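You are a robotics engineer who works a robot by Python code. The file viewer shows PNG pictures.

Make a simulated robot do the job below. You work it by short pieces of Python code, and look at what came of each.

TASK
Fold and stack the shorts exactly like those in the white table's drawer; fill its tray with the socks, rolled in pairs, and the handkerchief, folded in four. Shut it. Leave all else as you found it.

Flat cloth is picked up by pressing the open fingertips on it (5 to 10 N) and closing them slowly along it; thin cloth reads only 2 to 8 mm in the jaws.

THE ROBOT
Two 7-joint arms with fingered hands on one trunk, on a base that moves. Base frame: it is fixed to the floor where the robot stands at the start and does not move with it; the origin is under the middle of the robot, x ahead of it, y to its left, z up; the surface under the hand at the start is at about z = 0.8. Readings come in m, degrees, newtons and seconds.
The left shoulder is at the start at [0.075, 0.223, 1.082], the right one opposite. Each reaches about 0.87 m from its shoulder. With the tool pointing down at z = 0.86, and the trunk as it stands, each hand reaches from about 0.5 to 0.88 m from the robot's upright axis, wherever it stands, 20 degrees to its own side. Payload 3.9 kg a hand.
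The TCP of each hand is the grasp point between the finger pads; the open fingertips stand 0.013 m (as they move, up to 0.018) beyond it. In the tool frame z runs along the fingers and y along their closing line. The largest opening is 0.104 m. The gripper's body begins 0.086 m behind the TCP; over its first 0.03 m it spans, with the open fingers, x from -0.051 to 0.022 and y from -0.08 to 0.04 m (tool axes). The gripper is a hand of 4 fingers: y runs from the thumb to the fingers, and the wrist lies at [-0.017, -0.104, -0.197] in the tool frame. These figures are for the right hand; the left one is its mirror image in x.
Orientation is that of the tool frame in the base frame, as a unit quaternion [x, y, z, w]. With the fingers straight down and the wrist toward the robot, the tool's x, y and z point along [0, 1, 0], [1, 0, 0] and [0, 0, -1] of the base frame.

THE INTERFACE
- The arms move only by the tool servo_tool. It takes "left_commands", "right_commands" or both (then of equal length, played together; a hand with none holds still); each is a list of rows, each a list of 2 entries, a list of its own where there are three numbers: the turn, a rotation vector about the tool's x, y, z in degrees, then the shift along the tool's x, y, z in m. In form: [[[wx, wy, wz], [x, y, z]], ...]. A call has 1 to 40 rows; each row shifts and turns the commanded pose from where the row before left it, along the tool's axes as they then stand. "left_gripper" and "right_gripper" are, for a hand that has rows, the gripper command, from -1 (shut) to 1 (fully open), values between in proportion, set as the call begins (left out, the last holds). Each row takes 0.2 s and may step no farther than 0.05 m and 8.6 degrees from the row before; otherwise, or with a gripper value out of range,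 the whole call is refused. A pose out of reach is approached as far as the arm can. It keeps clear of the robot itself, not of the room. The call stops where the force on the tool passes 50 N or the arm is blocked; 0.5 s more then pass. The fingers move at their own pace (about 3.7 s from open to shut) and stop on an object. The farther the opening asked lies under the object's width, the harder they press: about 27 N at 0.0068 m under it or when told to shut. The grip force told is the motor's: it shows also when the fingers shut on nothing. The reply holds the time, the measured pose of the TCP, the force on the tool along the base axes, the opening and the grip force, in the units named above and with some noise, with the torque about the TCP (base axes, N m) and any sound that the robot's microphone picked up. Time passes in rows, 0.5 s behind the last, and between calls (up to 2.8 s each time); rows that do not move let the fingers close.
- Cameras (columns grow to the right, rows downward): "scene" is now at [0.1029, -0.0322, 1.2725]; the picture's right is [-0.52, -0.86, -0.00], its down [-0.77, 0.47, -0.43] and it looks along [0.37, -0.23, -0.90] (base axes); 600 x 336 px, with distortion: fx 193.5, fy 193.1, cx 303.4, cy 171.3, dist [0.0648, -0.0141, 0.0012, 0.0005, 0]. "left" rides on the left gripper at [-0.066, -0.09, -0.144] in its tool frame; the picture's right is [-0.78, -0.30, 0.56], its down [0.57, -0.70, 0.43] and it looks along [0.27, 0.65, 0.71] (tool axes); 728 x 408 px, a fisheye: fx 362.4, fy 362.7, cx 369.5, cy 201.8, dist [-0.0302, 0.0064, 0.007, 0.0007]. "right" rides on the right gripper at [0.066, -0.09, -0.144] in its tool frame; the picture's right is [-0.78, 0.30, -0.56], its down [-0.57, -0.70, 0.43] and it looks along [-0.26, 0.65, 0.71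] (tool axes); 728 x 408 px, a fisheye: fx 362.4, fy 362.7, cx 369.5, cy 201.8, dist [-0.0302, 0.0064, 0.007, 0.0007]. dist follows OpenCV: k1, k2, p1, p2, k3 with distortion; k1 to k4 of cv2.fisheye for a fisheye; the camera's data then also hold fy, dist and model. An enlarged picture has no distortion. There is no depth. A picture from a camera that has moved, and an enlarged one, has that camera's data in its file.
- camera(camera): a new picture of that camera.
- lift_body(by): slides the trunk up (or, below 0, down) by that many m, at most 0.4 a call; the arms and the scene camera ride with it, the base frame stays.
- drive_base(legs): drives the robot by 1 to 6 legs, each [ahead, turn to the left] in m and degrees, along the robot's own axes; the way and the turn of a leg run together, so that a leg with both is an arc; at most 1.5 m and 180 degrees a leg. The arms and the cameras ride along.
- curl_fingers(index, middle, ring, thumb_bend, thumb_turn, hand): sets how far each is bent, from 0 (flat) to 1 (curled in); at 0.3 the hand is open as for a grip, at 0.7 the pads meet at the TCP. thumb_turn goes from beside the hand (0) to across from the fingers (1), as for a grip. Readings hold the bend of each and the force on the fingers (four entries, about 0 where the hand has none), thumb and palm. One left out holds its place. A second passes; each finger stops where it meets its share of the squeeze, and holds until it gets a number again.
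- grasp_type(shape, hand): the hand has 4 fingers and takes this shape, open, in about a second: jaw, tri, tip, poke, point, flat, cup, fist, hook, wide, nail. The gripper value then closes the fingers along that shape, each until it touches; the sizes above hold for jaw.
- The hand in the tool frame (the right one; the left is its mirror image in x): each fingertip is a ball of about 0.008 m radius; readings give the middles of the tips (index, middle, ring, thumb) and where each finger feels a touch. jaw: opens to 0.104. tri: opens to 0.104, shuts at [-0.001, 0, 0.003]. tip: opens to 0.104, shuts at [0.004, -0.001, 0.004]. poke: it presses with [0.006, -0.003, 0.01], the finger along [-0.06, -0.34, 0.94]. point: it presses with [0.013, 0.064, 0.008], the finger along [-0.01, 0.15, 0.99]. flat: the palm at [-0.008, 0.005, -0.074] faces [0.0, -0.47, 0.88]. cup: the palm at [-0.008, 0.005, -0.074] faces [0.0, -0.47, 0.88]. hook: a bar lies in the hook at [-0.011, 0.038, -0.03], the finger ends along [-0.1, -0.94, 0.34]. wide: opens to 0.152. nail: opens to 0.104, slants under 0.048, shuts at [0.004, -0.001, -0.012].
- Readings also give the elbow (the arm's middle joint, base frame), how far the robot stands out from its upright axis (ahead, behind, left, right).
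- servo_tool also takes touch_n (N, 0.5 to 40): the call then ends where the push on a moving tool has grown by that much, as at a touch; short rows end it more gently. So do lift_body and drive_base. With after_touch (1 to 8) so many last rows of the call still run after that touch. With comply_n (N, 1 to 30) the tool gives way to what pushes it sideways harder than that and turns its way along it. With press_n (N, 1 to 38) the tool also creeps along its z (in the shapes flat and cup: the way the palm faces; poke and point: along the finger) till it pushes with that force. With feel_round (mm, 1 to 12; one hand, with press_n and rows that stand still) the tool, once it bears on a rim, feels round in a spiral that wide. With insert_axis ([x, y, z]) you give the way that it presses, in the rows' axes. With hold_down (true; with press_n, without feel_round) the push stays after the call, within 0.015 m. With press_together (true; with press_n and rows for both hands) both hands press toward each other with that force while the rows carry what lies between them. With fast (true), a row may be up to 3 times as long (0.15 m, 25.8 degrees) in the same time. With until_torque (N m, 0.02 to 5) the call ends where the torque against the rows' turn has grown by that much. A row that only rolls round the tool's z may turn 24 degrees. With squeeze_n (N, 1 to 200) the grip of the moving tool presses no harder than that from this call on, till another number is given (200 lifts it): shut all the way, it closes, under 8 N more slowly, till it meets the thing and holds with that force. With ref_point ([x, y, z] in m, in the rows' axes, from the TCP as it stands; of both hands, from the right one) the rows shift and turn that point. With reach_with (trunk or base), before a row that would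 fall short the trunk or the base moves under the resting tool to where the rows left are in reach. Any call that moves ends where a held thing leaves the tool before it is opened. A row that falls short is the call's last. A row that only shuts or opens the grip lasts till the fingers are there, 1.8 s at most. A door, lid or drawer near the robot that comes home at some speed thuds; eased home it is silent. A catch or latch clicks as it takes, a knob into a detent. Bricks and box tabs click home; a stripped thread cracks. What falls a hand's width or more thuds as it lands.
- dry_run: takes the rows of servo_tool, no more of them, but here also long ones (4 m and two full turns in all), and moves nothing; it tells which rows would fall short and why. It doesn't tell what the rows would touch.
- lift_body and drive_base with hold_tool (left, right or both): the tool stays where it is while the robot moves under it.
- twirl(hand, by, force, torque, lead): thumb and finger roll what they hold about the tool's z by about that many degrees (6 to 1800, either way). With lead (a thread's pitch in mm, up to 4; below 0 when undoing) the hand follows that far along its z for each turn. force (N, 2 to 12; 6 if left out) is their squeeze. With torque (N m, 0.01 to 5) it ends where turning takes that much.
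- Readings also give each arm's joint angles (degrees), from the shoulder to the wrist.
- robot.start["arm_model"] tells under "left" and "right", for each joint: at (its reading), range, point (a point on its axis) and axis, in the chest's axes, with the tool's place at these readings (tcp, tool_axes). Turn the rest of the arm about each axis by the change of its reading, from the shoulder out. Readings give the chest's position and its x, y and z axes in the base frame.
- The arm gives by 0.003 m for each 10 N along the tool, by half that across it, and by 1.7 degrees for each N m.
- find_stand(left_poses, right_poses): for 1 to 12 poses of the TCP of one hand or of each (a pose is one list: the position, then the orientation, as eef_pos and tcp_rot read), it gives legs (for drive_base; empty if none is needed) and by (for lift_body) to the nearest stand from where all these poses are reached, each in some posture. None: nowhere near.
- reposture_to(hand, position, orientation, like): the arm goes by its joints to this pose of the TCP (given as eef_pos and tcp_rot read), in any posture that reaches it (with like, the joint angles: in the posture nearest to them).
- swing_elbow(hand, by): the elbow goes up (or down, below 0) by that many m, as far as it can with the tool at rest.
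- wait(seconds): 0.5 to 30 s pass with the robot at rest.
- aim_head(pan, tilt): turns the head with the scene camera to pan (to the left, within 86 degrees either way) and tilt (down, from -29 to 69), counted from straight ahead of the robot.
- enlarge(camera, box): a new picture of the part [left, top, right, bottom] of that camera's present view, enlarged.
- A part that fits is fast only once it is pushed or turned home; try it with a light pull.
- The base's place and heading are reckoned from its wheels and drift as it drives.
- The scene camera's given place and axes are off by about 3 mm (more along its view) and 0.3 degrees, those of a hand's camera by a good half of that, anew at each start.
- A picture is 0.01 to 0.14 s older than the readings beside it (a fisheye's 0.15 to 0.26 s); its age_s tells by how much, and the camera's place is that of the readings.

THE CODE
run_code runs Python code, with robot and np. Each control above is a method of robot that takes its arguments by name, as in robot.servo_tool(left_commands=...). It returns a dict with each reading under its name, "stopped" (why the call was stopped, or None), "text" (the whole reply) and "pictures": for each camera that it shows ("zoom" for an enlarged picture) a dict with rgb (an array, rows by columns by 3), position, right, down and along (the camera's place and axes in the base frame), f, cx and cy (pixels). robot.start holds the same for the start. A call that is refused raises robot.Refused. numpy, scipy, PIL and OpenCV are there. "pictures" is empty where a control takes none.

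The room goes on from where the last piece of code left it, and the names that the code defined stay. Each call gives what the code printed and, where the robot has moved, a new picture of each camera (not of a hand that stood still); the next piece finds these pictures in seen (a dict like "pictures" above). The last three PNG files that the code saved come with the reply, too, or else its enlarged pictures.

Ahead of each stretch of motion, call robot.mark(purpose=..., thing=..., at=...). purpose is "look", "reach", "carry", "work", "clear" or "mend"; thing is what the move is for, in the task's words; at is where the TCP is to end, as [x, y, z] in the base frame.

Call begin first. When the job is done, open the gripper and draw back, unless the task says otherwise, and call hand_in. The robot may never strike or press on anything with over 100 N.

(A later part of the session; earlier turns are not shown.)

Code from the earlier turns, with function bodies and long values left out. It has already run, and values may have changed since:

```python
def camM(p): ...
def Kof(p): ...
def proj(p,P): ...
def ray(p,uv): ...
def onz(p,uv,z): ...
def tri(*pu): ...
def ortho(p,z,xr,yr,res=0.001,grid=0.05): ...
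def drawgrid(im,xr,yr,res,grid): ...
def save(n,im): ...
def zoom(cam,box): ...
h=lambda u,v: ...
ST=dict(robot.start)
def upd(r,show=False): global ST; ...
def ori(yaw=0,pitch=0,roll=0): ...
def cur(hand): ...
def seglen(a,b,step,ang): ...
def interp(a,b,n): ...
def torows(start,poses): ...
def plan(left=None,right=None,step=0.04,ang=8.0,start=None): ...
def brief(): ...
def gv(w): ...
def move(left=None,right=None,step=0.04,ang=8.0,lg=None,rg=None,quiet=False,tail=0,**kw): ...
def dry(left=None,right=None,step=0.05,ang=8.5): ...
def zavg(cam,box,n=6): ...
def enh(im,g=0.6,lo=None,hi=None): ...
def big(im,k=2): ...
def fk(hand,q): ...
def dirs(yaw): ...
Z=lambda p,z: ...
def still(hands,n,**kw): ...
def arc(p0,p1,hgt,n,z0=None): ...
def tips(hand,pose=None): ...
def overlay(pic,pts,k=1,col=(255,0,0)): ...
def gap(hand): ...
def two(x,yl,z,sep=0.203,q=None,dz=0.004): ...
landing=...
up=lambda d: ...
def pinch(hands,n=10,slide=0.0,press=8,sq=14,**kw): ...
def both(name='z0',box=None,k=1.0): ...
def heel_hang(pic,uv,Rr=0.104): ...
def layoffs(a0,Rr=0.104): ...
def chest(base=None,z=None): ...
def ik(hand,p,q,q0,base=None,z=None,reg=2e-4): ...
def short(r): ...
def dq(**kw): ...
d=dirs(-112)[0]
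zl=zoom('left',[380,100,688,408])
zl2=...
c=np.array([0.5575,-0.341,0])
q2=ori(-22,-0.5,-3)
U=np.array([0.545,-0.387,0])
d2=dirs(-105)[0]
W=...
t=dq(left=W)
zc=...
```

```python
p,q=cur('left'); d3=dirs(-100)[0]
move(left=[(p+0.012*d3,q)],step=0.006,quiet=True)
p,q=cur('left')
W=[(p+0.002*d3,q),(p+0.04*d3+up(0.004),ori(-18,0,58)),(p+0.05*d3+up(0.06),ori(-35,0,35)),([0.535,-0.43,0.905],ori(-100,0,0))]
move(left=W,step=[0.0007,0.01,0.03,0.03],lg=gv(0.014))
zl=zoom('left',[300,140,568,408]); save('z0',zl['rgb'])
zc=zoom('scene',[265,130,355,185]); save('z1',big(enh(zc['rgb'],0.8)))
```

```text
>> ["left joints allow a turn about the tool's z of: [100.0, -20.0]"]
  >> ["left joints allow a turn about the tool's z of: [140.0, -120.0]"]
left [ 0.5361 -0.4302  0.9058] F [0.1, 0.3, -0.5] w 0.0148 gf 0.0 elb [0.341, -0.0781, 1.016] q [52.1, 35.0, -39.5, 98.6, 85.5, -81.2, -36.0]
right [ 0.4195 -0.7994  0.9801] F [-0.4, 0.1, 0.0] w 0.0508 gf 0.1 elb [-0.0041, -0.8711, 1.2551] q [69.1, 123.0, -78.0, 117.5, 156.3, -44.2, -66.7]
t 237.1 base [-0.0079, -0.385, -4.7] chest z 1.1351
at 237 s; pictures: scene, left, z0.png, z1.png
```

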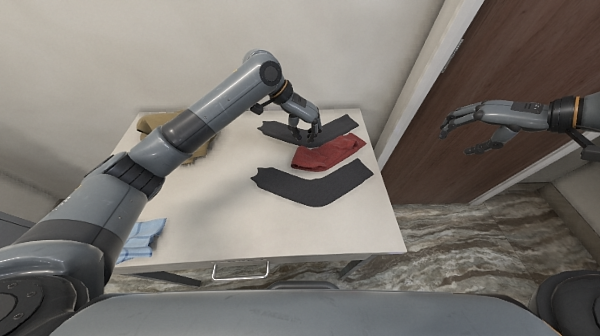

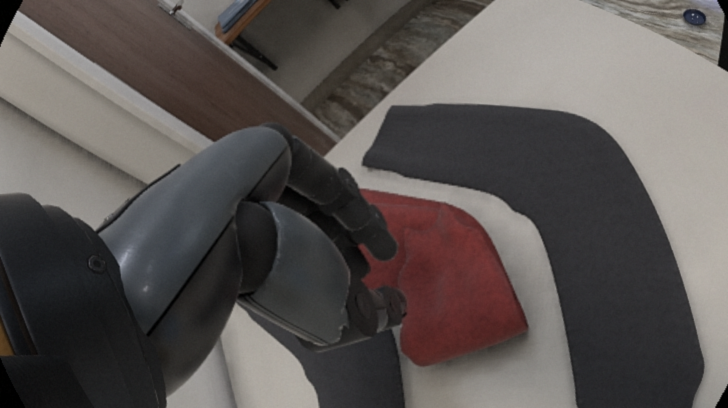

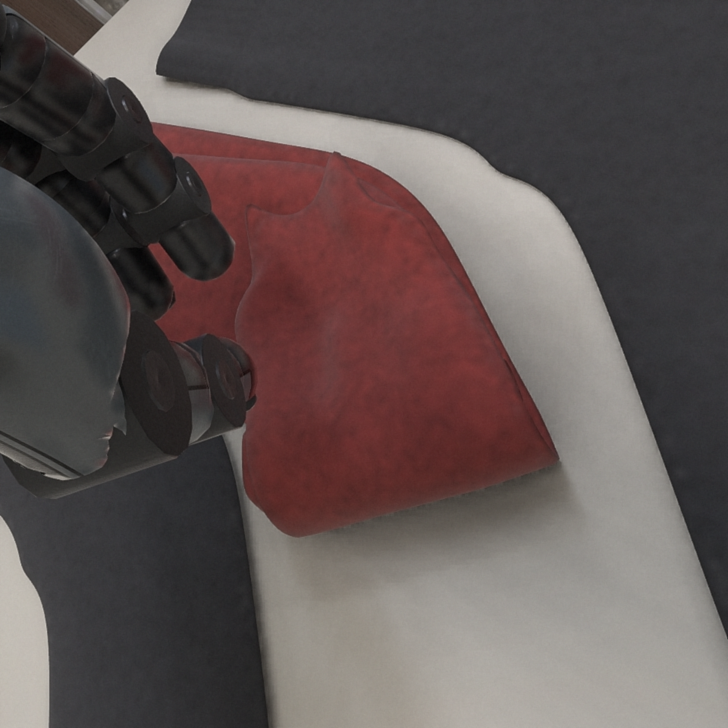

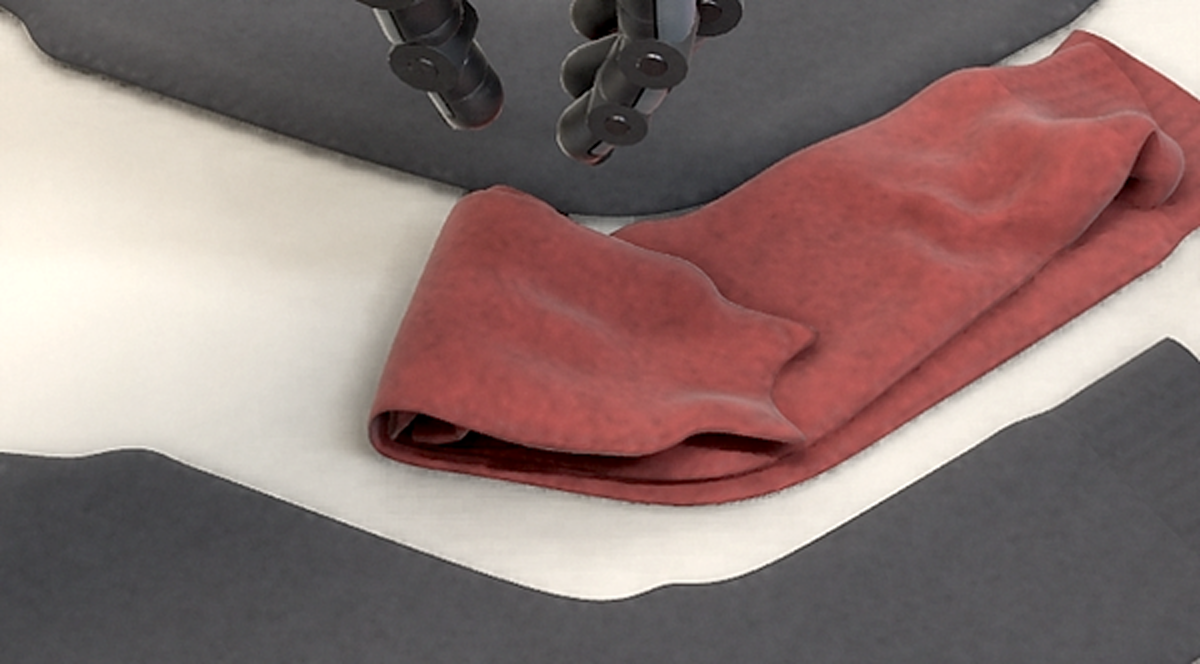

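```python
print(onz(zl,[(557,460),(297,536),(430,499)],0.806), onz(zl,[(335,153),(248,206),(297,212)],0.808))
save('o',ortho(seen['left'],0.806,(0.44,0.64),(-0.58,-0.34),0.0003,0.02))
```

```text
[[ 0.5019 -0.3799  0.806 ]
 [ 0.5771 -0.4078  0.806 ]
 [ 0.5364 -0.3922  0.806 ]] [[ 0.4871 -0.5018  0.808 ]
 [ 0.5253 -0.5114  0.808 ]
 [ 0.5122 -0.494   0.808 ]]
at 237 s; pictures: o.png
```

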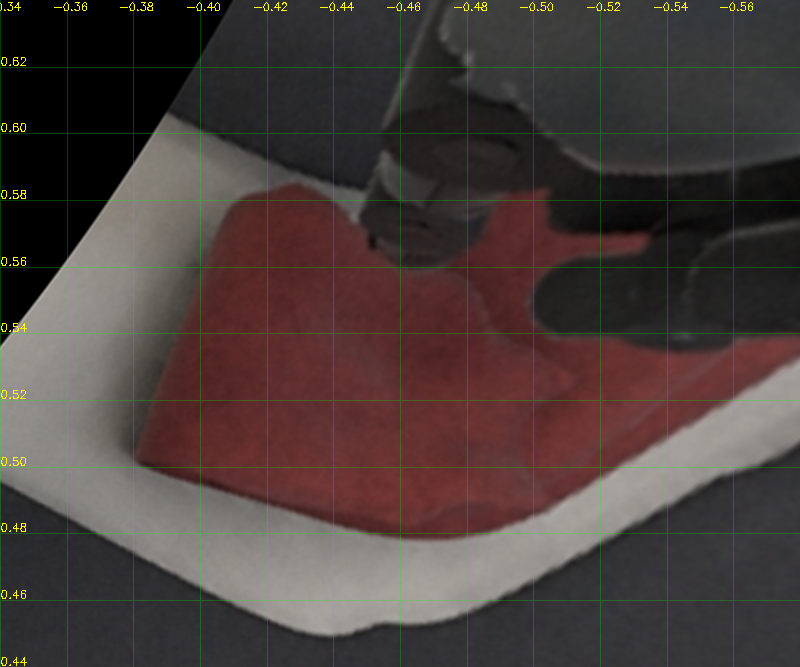

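```python
r=upd(robot.grasp_type(shape='wide',hand='left')); print(ST['left_fingertips'],ST['left_gripper_width'])
U=np.array([0.539,-0.393,0]); d=dirs(-106)[0]; qg=ori(-106,3)
c=U+0.058*d
gw=lambda w:float(w/0.152*2-1)
move(left=[(Z(c,0.845),qg)],lg=gw(0.122),step=0.015,tail=2); print(ST['left_fingertips'])
a,za=landing('left',0.805,box=[270,110,568,408]); save('z0',a)
```

```text
[[-0.0151, 0.0813, -0.0126], [0.0109, 0.0789, -0.0091], [0.0374, 0.0772, -0.0116], [0.0004, -0.0818, -0.0119]] 0.1433
  >> ['left_mean force: [0.02, 0.12, -0.57]', 'right_mean force: [-0.39, -0.07, -0.08]', "left joints allow a turn about the tool's z of: [140.0, -140.0]"]
left [ 0.5235 -0.4489  0.8447] F [-0.2, 0.3, -0.4] w 0.1212 gf 0.1 elb [0.3289, -0.0889, 0.9891] q [47.7, 31.3, -42.5, 94.7, 85.1, -76.9, -45.9]
right [ 0.4194 -0.7996  0.9801] F [-0.4, 0.0, 0.0] w 0.0508 gf 0.1 elb [-0.0039, -0.8712, 1.255] q [69.1, 123.0, -78.0, 117.4, 156.3, -44.2, -66.8]
t 239.7 base [-0.0079, -0.385, -4.7] chest z 1.1351
[[-0.0127, 0.0677, -0.0018], [0.0107, 0.0693, -0.0006], [0.0365, 0.0691, -0.0053], [-0.0004, -0.0694, -0.004]]
at 240 s; pictures: scene, left, z0.png
```

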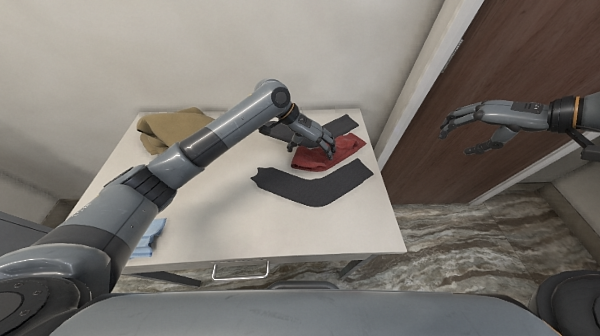

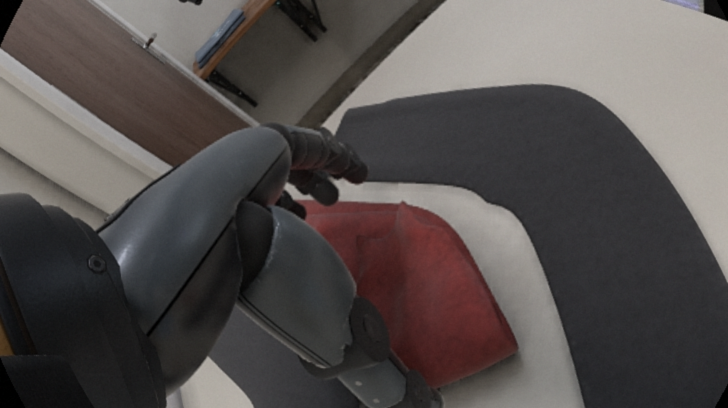

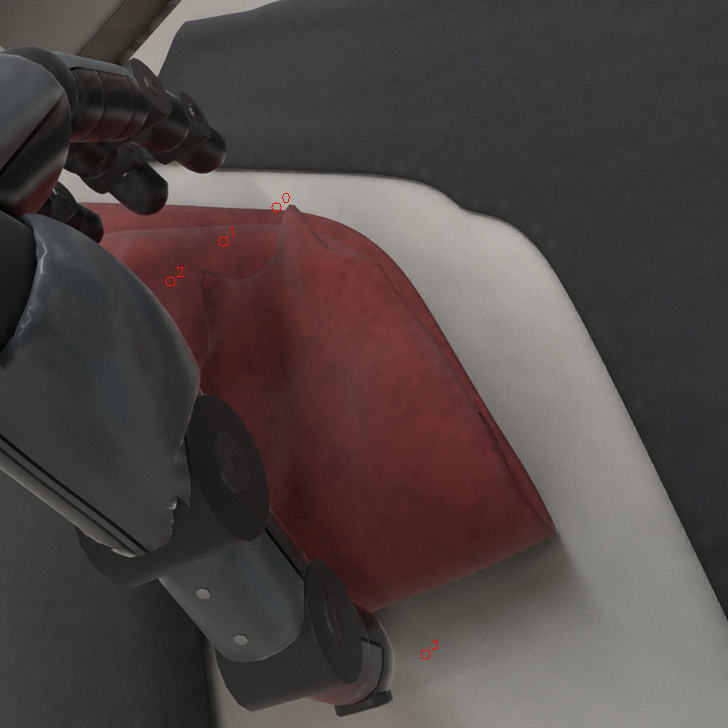

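```python
move(left=[(Z(c,0.8135),qg)],step=0.012,quiet=True)
move(left=[(Z(c-0.031*d,0.814),qg)],step=0.0031,lg=gw(0.06)); print(ST['left_fingertips'])
zl=zoom('left',[280,130,558,408]); save('z0',zl['rgb'])
zc=zoom('scene',[275,130,355,180]); save('z1',big(enh(zc['rgb'],0.8)))
```

```text
>> ["left joints allow a turn about the tool's z of: [140.0, -150.0]"]
  >> ["left joints allow a turn about the tool's z of: [140.0, -150.0]"]
left [ 0.531  -0.4195  0.8141] F [-0.1, -0.5, 0.3] w 0.031 gf 0.2 elb [0.3192, -0.0769, 0.9808] q [44.7, 33.0, -41.9, 92.5, 86.1, -76.4, -51.4]
right [ 0.4194 -0.7996  0.9802] F [-0.5, -0.1, -0.1] w 0.0508 gf 0.1 elb [-0.004, -0.872, 1.2549] q [69.1, 123.0, -78.0, 117.4, 156.3, -44.2, -66.8]
t 243.5 base [-0.0079, -0.385, -4.7] chest z 1.1351
[[-0.007, 0.0191, 0.0032], [0.0114, 0.0203, 0.0041], [0.031, 0.0161, -0.0005], [-0.0005, -0.0285, 0.0027]]
at 243 s; pictures: scene, left, z0.png, z1.png
```

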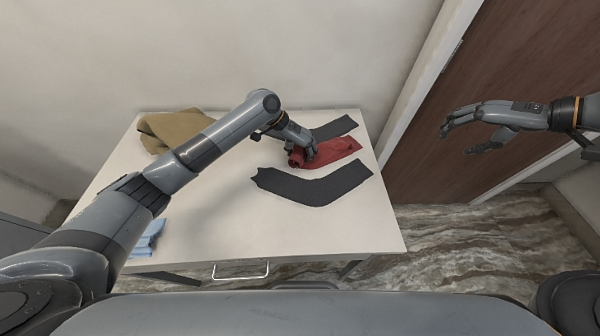

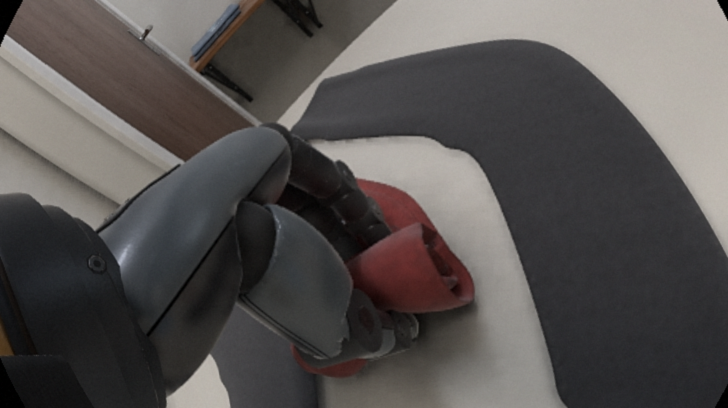

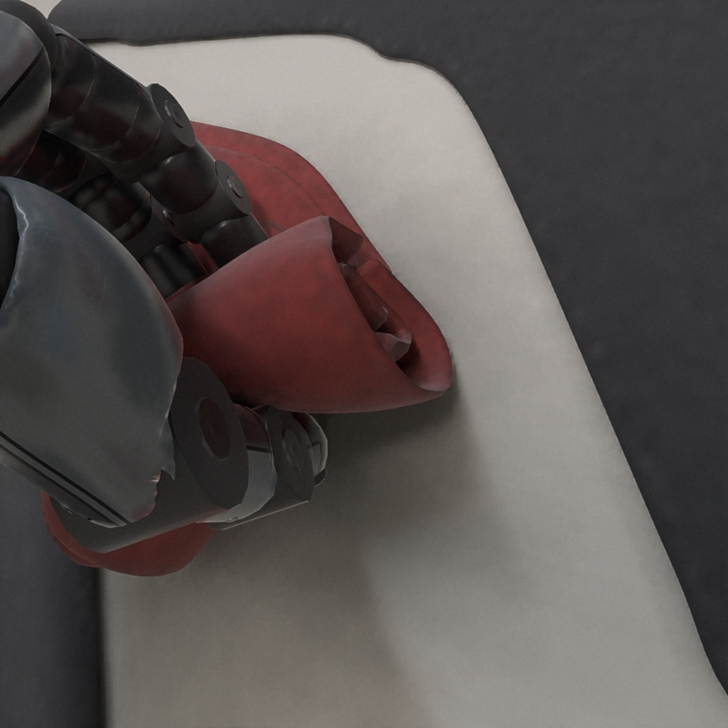

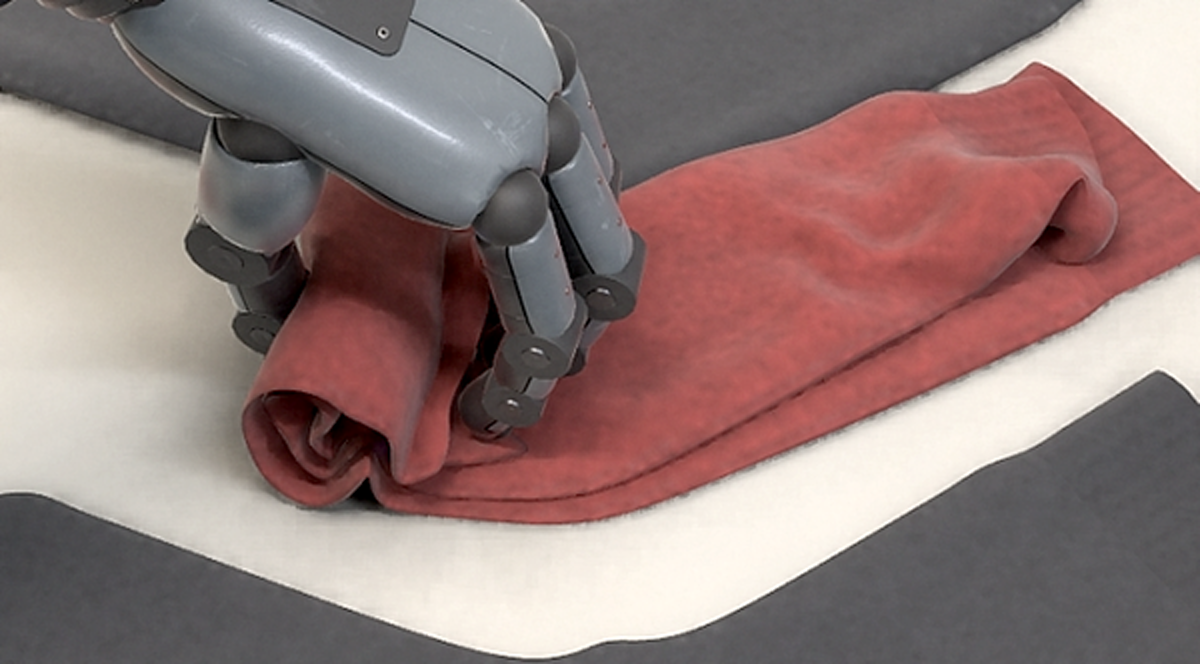

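```python
p0,_=cur('left')
r=move(left=[(p0+up(0.004),qg)],step=0.001,lg=-1,squeeze_n=4,quiet=True); print(ST['left_fingertips'],ST['left_gripper_width'],ST['left_grip_force'])
W=[(Z(p0-0.002*d,0.826),ori(-104,-15)),(Z(p0+0.002*d,0.834),ori(-101,-38)),(Z(p0+0.012*d,0.834),ori(-98,-58))]
t=dq(left=W); print(t)
if 'every row is in reach' in t:
    move(left=W,step=0.012,ang=6)
    zl=zoom('left',[280,130,558,408]); save('z0',zl['rgb'])
    zc=zoom('scene',[275,130,355,180]); save('z1',big(enh(zc['rgb'],0.8)))
```

```text
>> ["left joints allow a turn about the tool's z of: [140.0, -150.0]"]
[[-0.0074, 0.0106, 0.0042], [0.0111, 0.013, 0.0025], [0.0303, 0.0083, 0.0001], [-0.0001, -0.0208, 0.0014]] 0.0174 3.4
every row is in reach
  >> ["left joints allow a turn about the tool's z of: [30.0, -120.0]"]
left [ 0.5271 -0.4316  0.8337] F [-0.2, 1.6, -2.4] w 0.0142 gf 4.0 elb [0.372, -0.229, 1.062] q [73.4, 11.4, -74.1, 71.9, 66.3, -103.8, -20.3]
right [ 0.4195 -0.7994  0.9802] F [-0.5, 0.2, -0.4] w 0.0508 gf 0.1 elb [-0.0041, -0.8707, 1.255] q [69.1, 123.0, -78.0, 117.4, 156.3, -44.2, -66.8]
t 247.8 base [-0.0079, -0.385, -4.7] chest z 1.1351
at 248 s; pictures: scene, left, z0.png, z1.png
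```

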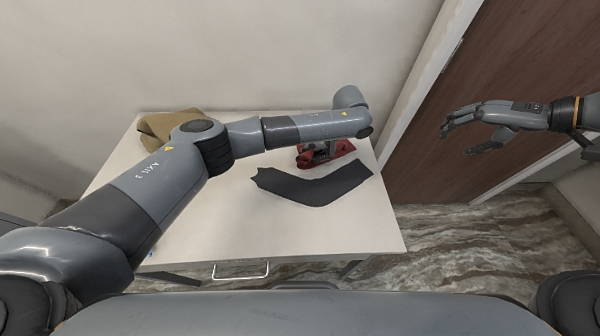

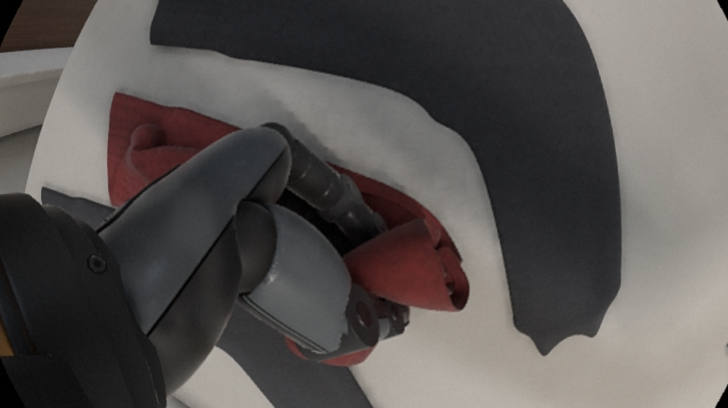

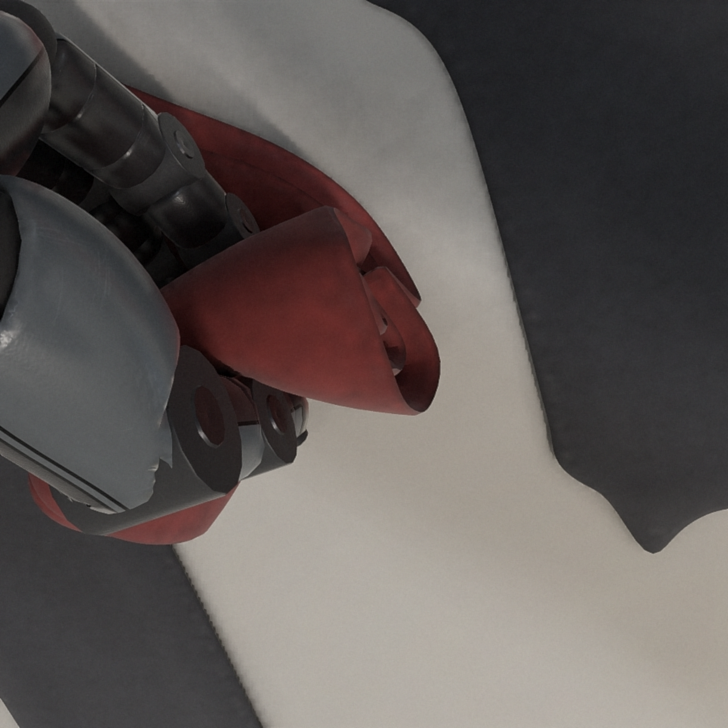

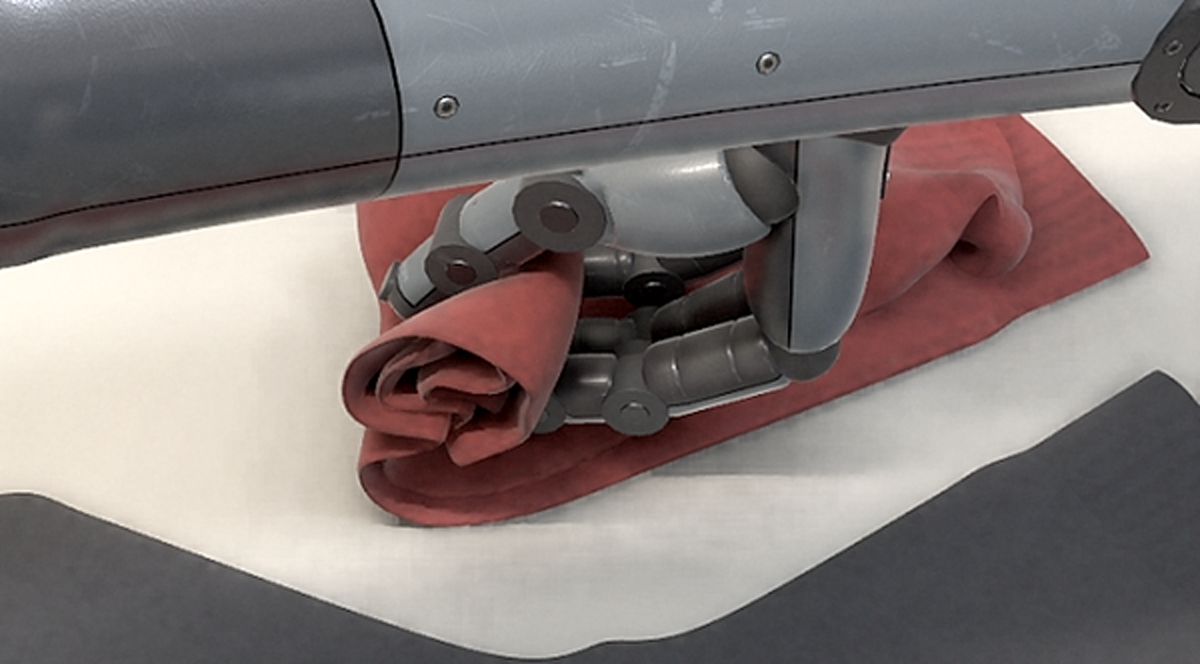

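```python
p,q=cur('left'); d=dirs(-92)[0]; qe=ori(-92,-66)
move(left=[(p+0.01*d+up(0.004),qe)],step=0.006,quiet=True)
p,q=cur('left'); tz=q.apply([0,0,1]); ty=q.apply([0,1,0])
W=[(p-0.010*ty-0.003*tz,q),(p-0.012*ty-0.055*tz,q),(p-0.07*tz+up(0.05),ori(-88,-45)),([0.53,-0.45,0.905],ori(-85,10))]
t=dq(left=W); print(t)
if 'every row is in reach' in t:
    move(left=W,step=[0.003,0.012,0.025,0.03],lg=gw(0.06),squeeze_n=200); print(ST['left_fingertips'])
    zl=zoom('left',[300,140,568,408]); save('z0',zl['rgb'])
    zc=zoom('scene',[275,130,365,185]); save('z1',big(enh(zc['rgb'],0.8)))
```

```text
>> ["left joints allow a turn about the tool's z of: [10.0, -100.0]"]
every row is in reach
  >> ["left joints allow a turn about the tool's z of: [160.0, -170.0]"]
left [ 0.5296 -0.45    0.9046] F [-0.4, -0.2, -0.1] w 0.0606 gf 0.0 elb [0.336, -0.0201, 1.0742] q [58.8, 51.6, -57.3, 109.4, 91.3, -49.3, -19.8]
right [ 0.4195 -0.799   0.9804] F [-0.1, -0.4, -0.3] w 0.0508 gf 0.0 elb [-0.0042, -0.8708, 1.2549] q [69.2, 123.0, -78.0, 117.4, 156.3, -44.3, -66.7]
t 253.1 base [-0.0079, -0.385, -4.6] chest z 1.1345
[[-0.0101, 0.0378, 0.0035], [0.0105, 0.0381, 0.0041], [0.0333, 0.0384, -0.0002], [0.0005, -0.0385, 0.0034]]
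at 253 s; pictures: scene, left, z0.png, z1.png
```

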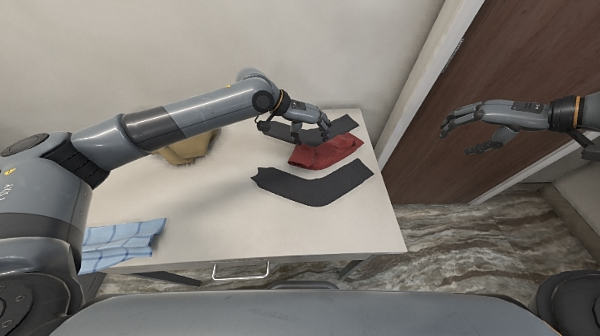

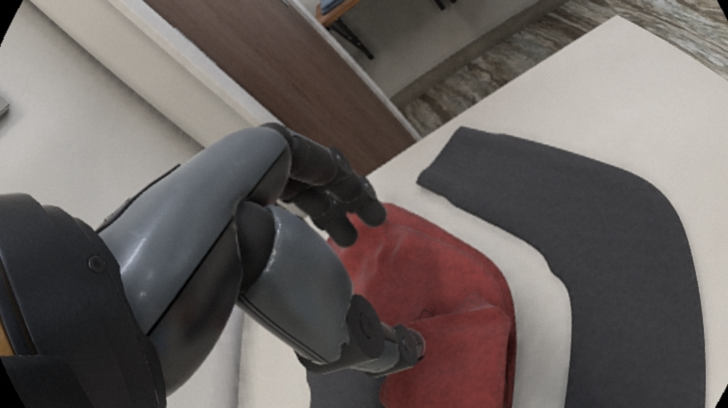

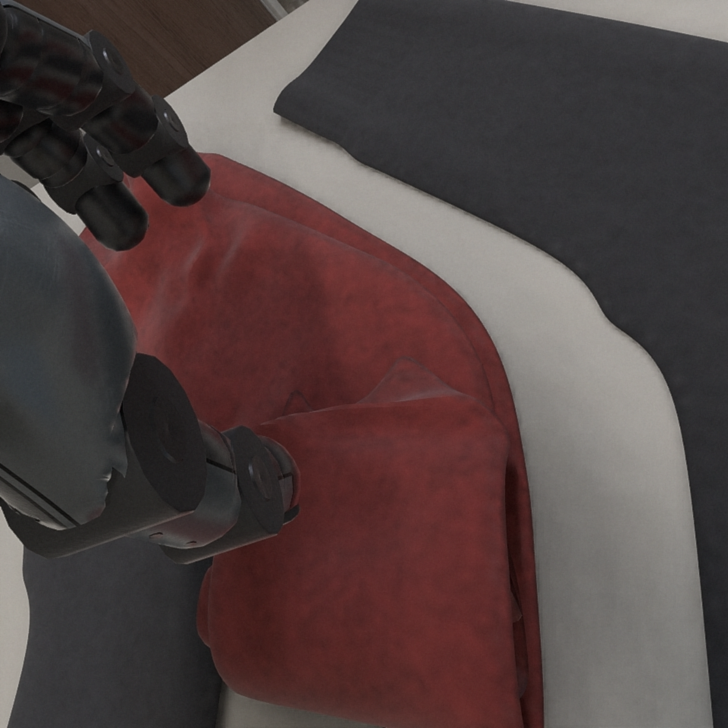

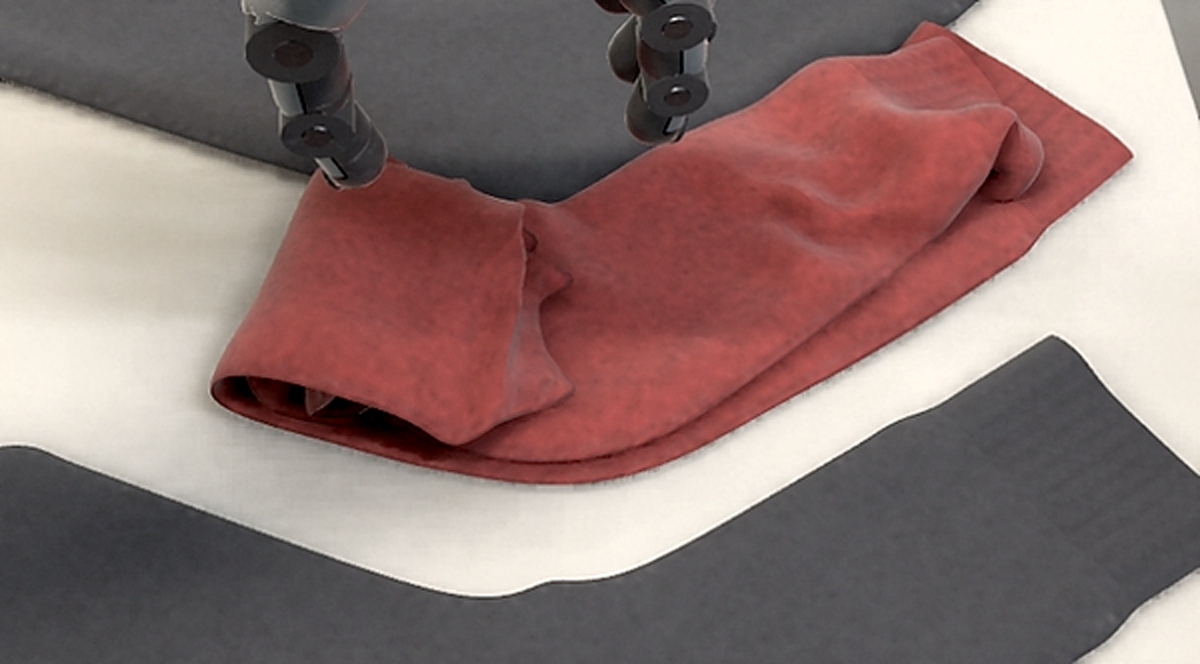

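```python
print(onz(zc,[h(212,390),h(318,172)],0.808),onz(zc,[h(570,393),h(570,280),h(540,325)],0.808),onz(zc,[h(1133,155),h(925,22)],0.80))
U=np.array([0.543,-0.385,0]); d=dirs(-102)[0]; c=U+0.05*d
qg=ori(78,-3)
L=[([0.50,-0.15,0.99],ori(-60,20))]; Rr=[([0.50,-0.58,0.92],ori(70,5)),(Z(c,0.85),qg)]
print(dq(left=L,right=Rr+[(Z(c,0.815),qg),(Z(c+0.06*d,0.84),ori(88,-30))]))
```

```text
[[ 0.5232 -0.3729  0.808 ]
 [ 0.6045 -0.4081  0.808 ]] [[ 0.5138 -0.4744  0.808 ]
 [ 0.5555 -0.4795  0.808 ]
 [ 0.5393 -0.4687  0.808 ]] [[ 0.5984 -0.6621  0.8   ]
 [ 0.6619 -0.6097  0.8   ]]
every row is in reach
at 253 s; pictures: scene
```

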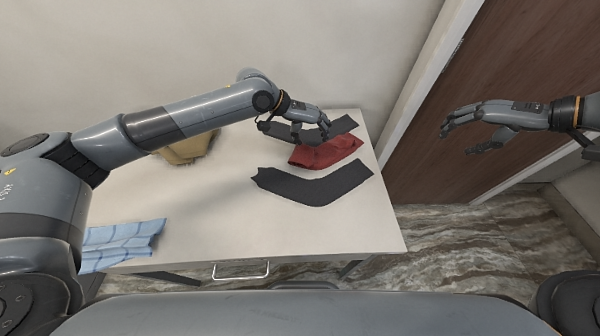

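```python
robot.mark(purpose='reach',thing='red socks, roll',at=list(Z(c,0.817)))
move(left=L,right=Rr,rg=gv(0.095),step=0.035)
a,za=landing('right',0.806,box=[170,110,468,408]); save('z0',a)
save('o',ortho(seen['right'],0.808,(0.44,0.66),(-0.58,-0.32),0.0003,0.02))
```

```text
>> ["left joints allow a turn about the tool's z of: [170.0, -40.0]", "right joints allow a turn about the tool's z of: [170.0, -160.0]"]
left [ 0.5002 -0.1504  0.9911] F [0.0, -0.1, 0.3] w 0.0606 gf 0.1 elb [0.1172, 0.0909, 1.261] q [27.6, 117.4, -31.0, 121.3, 164.0, -34.9, -65.6]
right [ 0.5331 -0.4343  0.8497] F [-0.4, -0.2, 0.1] w 0.0928 gf 0.1 elb [0.3009, -0.7783, 1.1511] q [79.9, 52.6, -84.7, 103.9, 101.3, -43.3, -22.4]
t 256.4 base [-0.0079, -0.385, -4.6] chest z 1.1322
at 256 s; pictures: scene, right, left, z0.png, o.png
```

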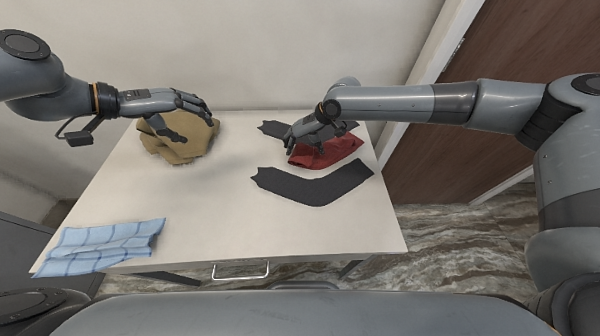

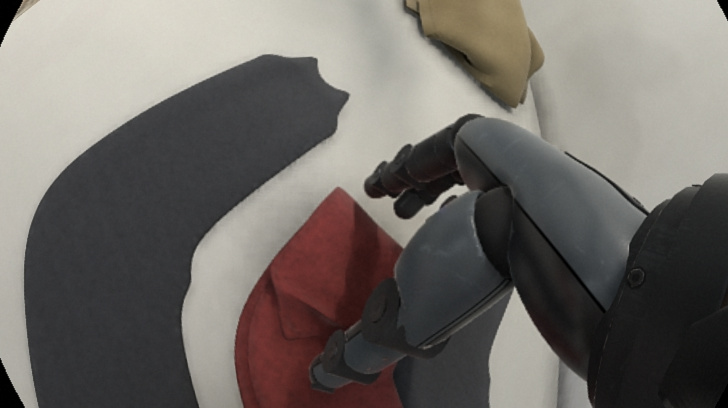

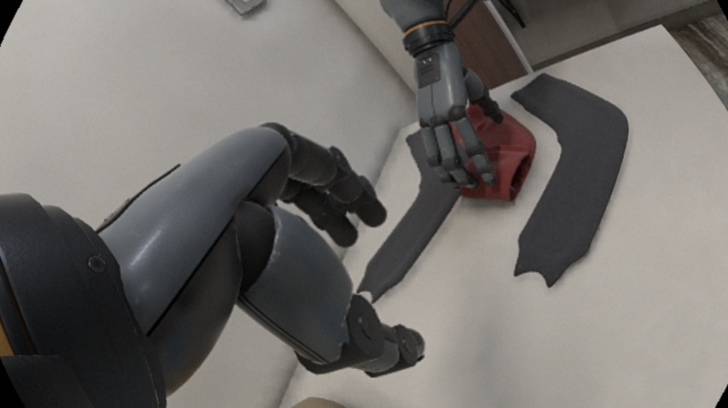

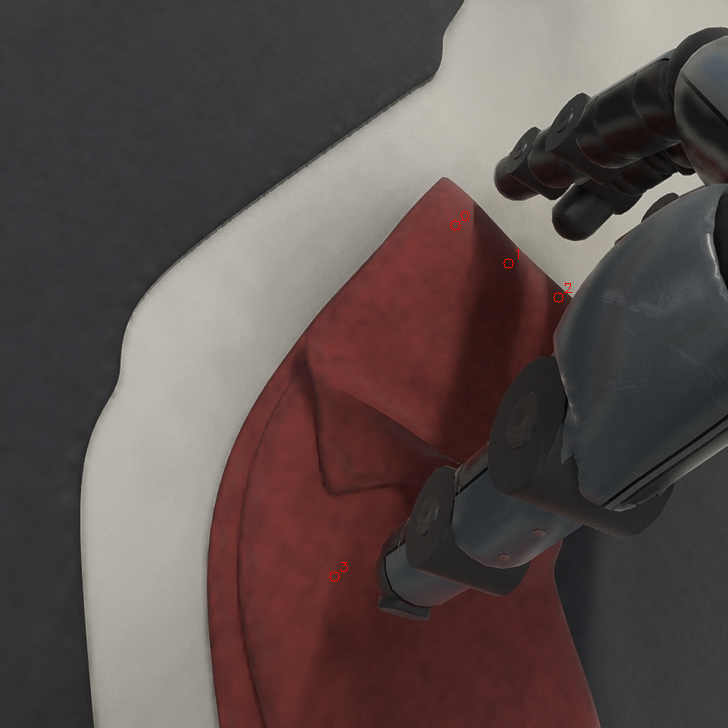

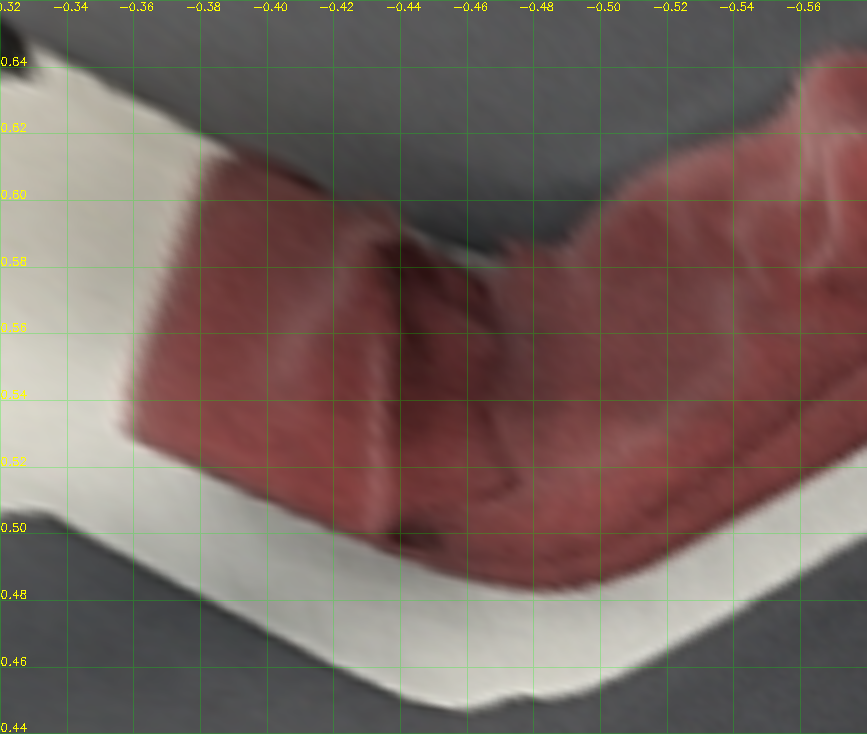

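```python
print(onz(za,[(444,178),(500,228),(565,290)],0.81),onz(za,[(328,493),(405,488)],0.81),onz(za,[(310,370),(455,463)],0.82))
pr_=robot.camera(camera='right')['pictures']['right']
save('o',ortho(pr_,0.81,(0.44,0.66),(-0.58,-0.32),0.0003,0.02))
zl=zoom('left',[440,90,570,220]); save('z0',zl['rgb'])
```

```text
[[ 0.5225 -0.3651  0.81  ]
 [ 0.5475 -0.3738  0.81  ]
 [ 0.578  -0.3859  0.81  ]] [[ 0.5131 -0.4713  0.81  ]
 [ 0.5339 -0.4649  0.81  ]] [[ 0.4962 -0.4458  0.82  ]
 [ 0.5425 -0.4571  0.82  ]]
at 256 s; pictures: o.png, z0.png
```

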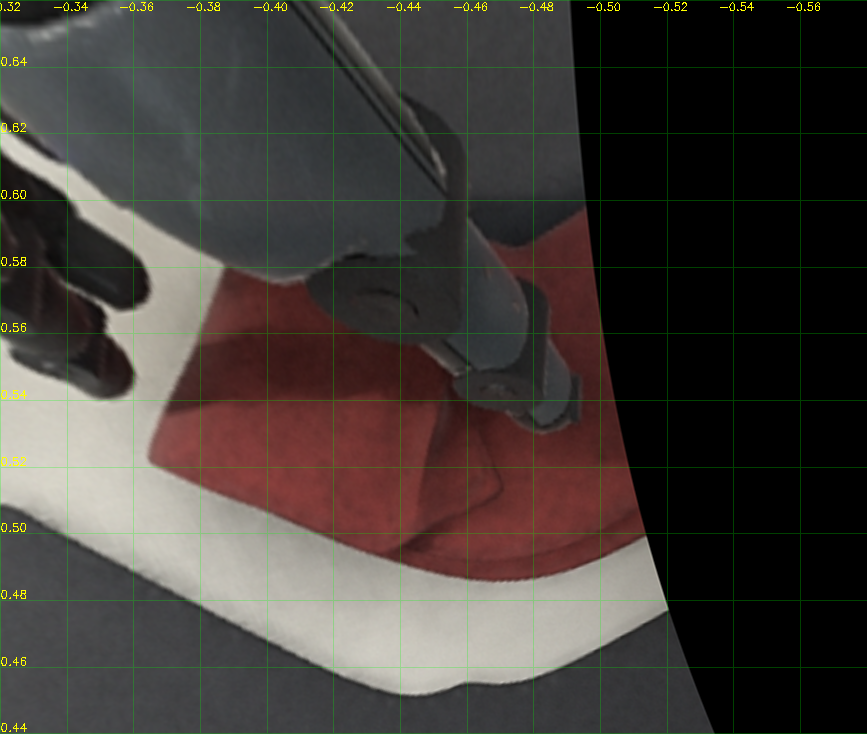

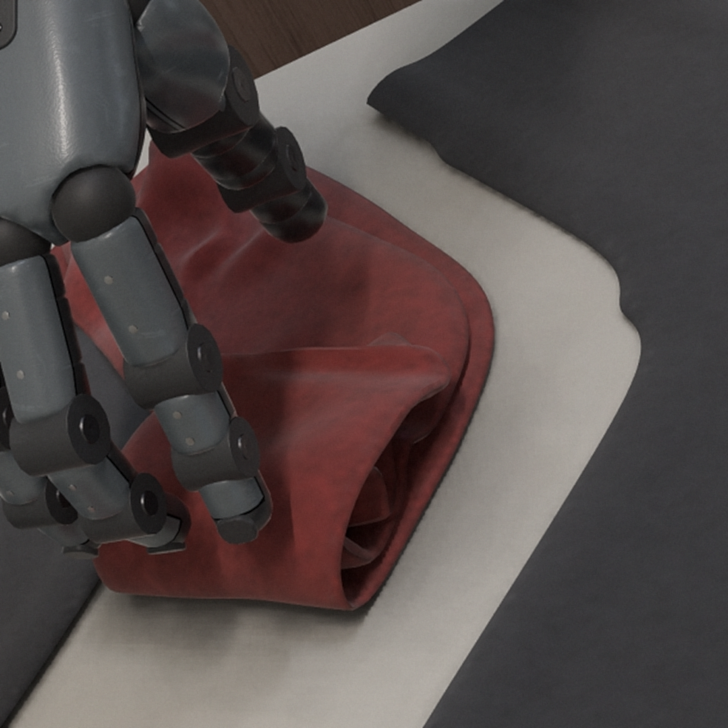

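```python
d=dirs(-108)[0]; c=np.array([0.541,-0.422,0])
move(right=[(Z(c,0.835),ori(72,-3.5)),(Z(c,0.8195),ori(72,-3.5))],step=0.012,rg=gv(0.096),quiet=True)
move(right=[(Z(c-0.033*d,0.8195),ori(72,-7))],step=0.00275,rg=gv(0.03)); print(ST['right_fingertips'])
zl=zoom('left',[440,90,570,220]); zr=zoom('right',[220,140,460,380]); save('z0',np.hstack([zl['rgb'],zr['rgb']]))
zc=zoom('scene',[270,130,360,185]); save('z1',big(enh(zc['rgb'],0.8)))
```

```text
>> ["right joints allow a turn about the tool's z of: [170.0, -160.0]"]
  >> ["right joints allow a turn about the tool's z of: [180.0, -80.0]"]
left [ 0.5001 -0.1503  0.9913] F [-0.3, -0.3, 0.2] w 0.0606 gf 0.1 elb [0.118, 0.0919, 1.263] q [27.5, 117.2, -31.3, 121.3, 163.9, -34.7, -66.0]
right [ 0.5507 -0.3896  0.8191] F [-0.4, -0.3, -0.5] w 0.0194 gf 1.0 elb [0.3289, -0.7278, 1.1409] q [81.8, 41.0, -89.6, 95.8, 91.9, -41.8, -8.4]
t 260.6 base [-0.0079, -0.385, -4.7] chest z 1.1355
[[0.0077, 0.0157, 0.0032], [-0.0118, 0.0155, 0.0043], [-0.0302, 0.0111, 0.0011], [0.0001, -0.0181, 0.0013]]
at 261 s; pictures: scene, right, z0.png, z1.png
```

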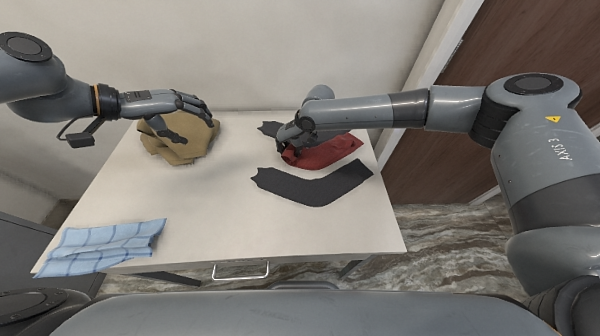

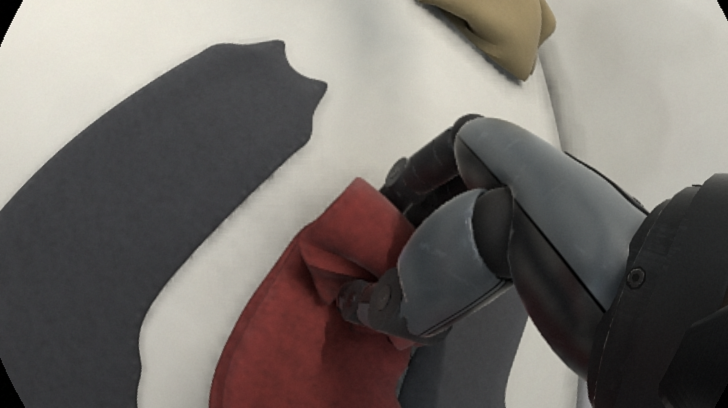

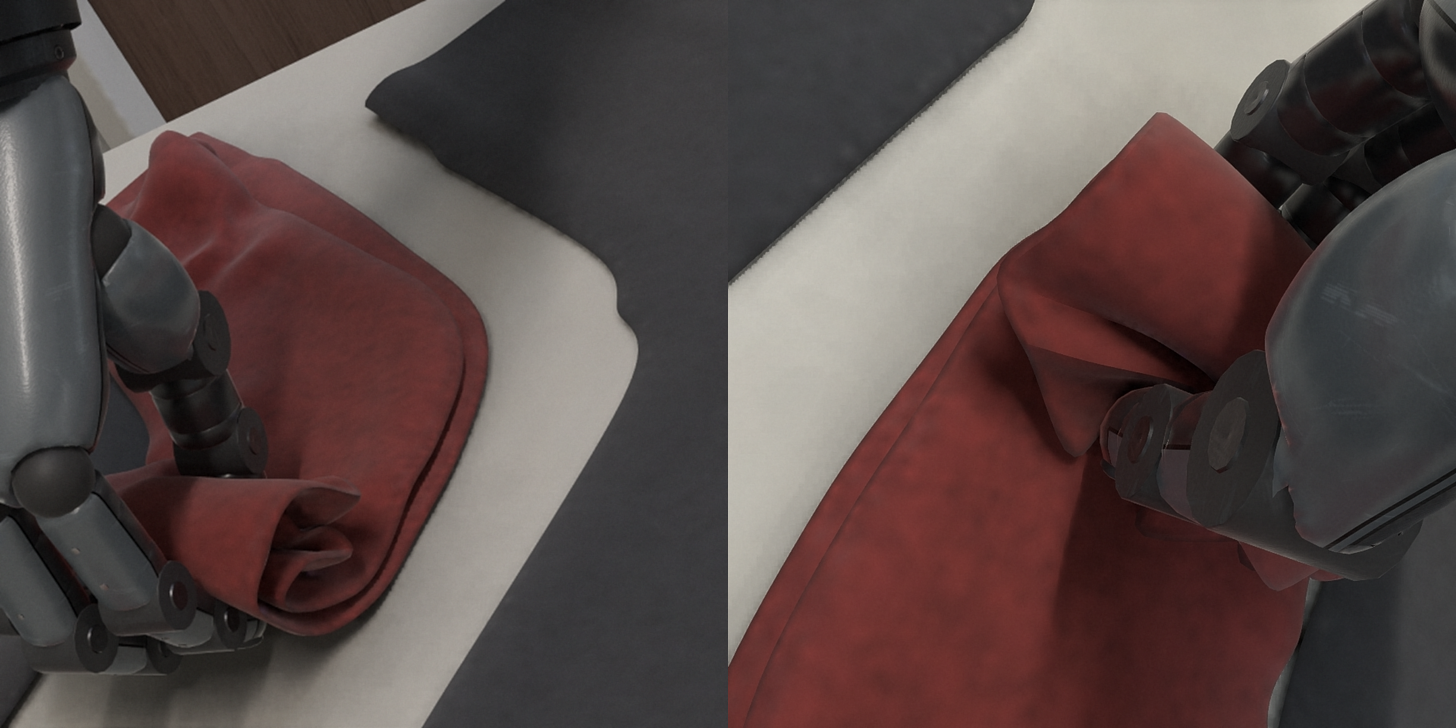

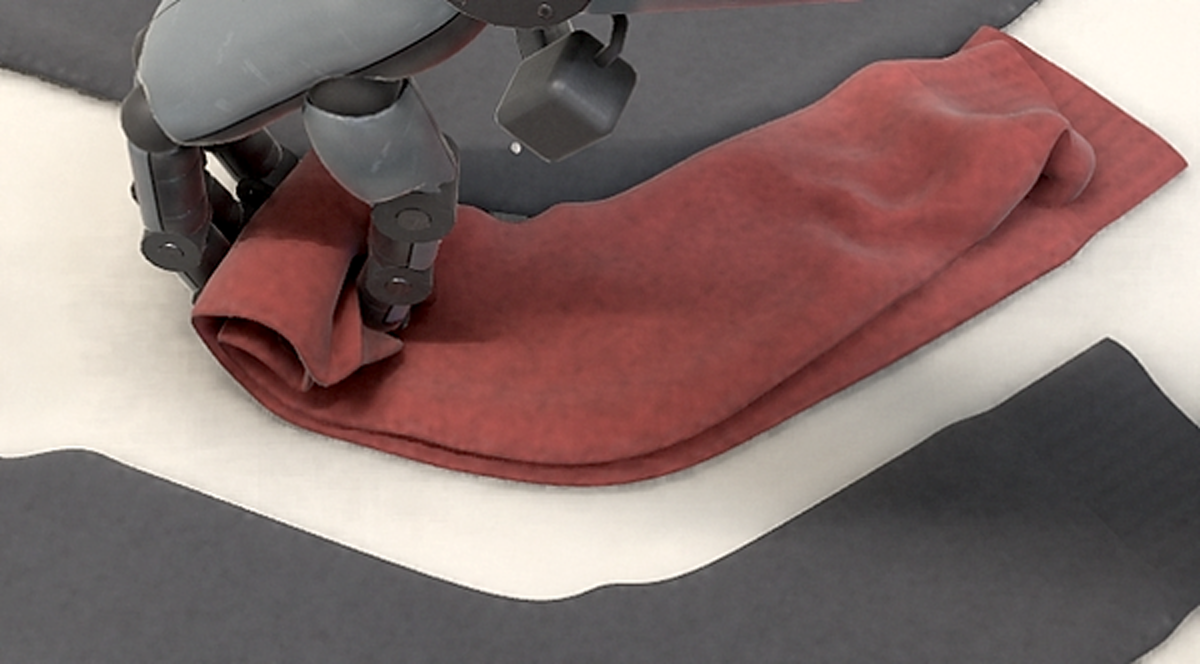

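```python
robot.mark(purpose='work',thing='red socks, roll',at=[0.53,-0.48,0.835])
T0=tips('right')[3]; ft=np.array(ST['right_fingertips']); print(T0)
W=[]
for p in np.linspace(-7,45,9)[1:]:
    q=ori(72+ (p+7)/52*4,p); W.append((Z(T0+0.003*d*(p+7)/52,0.8205)-q.apply(ft[3]),q))
W2=[]; F0=W[-1][0]+W[-1][1].apply([0,0.0155,0.004]); n=12
for i in range(1,n+1):
    t=i/n; L_=min(0.034+0.028*max(0,0.2*i-0.0),0.06); fz=np.interp(t,[0,0.3,0.65,1],[F0[2],0.843,0.841,0.838])
    p=np.degrees(np.arcsin(min((fz-0.822)/L_,0.707))); yaw=76+8*t; q=ori(yaw,p)
    F=Z(F0+0.07*t*dirs(-104+4*t)[0],fz); W2.append((F-q.apply([0,L_/2,0.004]),q))
t=dq(right=W+W2); print(t)
if 'every row is in reach' in t:
    move(right=W,step=0.02,ang=8,quiet=True)
    zl=zoom('left',[440,90,570,220])['rgb']
    move(right=W2,step=0.02,ang=8.5,rg=gv(0.044))
    zl2=zoom('left',[440,90,570,220])['rgb']; save('z0',np.hstack([zl,zl2]))
    zc=zoom('scene',[270,130,360,185]); save('z1',big(enh(zc['rgb'],0.8)))
```

```text
[ 0.5451 -0.4068  0.8201]
every row is in reach
  >> ["right joints allow a turn about the tool's z of: [60.0, -140.0]"]
  >> ["right joints allow a turn about the tool's z of: [20.0, -140.0]"]
left [ 0.5    -0.1504  0.9912] F [-0.3, -0.4, 0.4] w 0.0606 gf 0.1 elb [0.1183, 0.0911, 1.2629] q [27.5, 117.3, -31.2, 121.3, 164.0, -34.8, -65.9]
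right [ 0.5353 -0.4826  0.8337] F [-0.3, 0.2, 0.1] w 0.0438 gf 0.1 elb [0.2488, -0.8238, 1.081] q [56.8, 58.2, -63.2, 98.7, 119.8, -46.2, -57.7]
t 265.5 base [-0.0079, -0.385, -4.7] chest z 1.1345
at 266 s; pictures: scene, right, z0.png, z1.png
```

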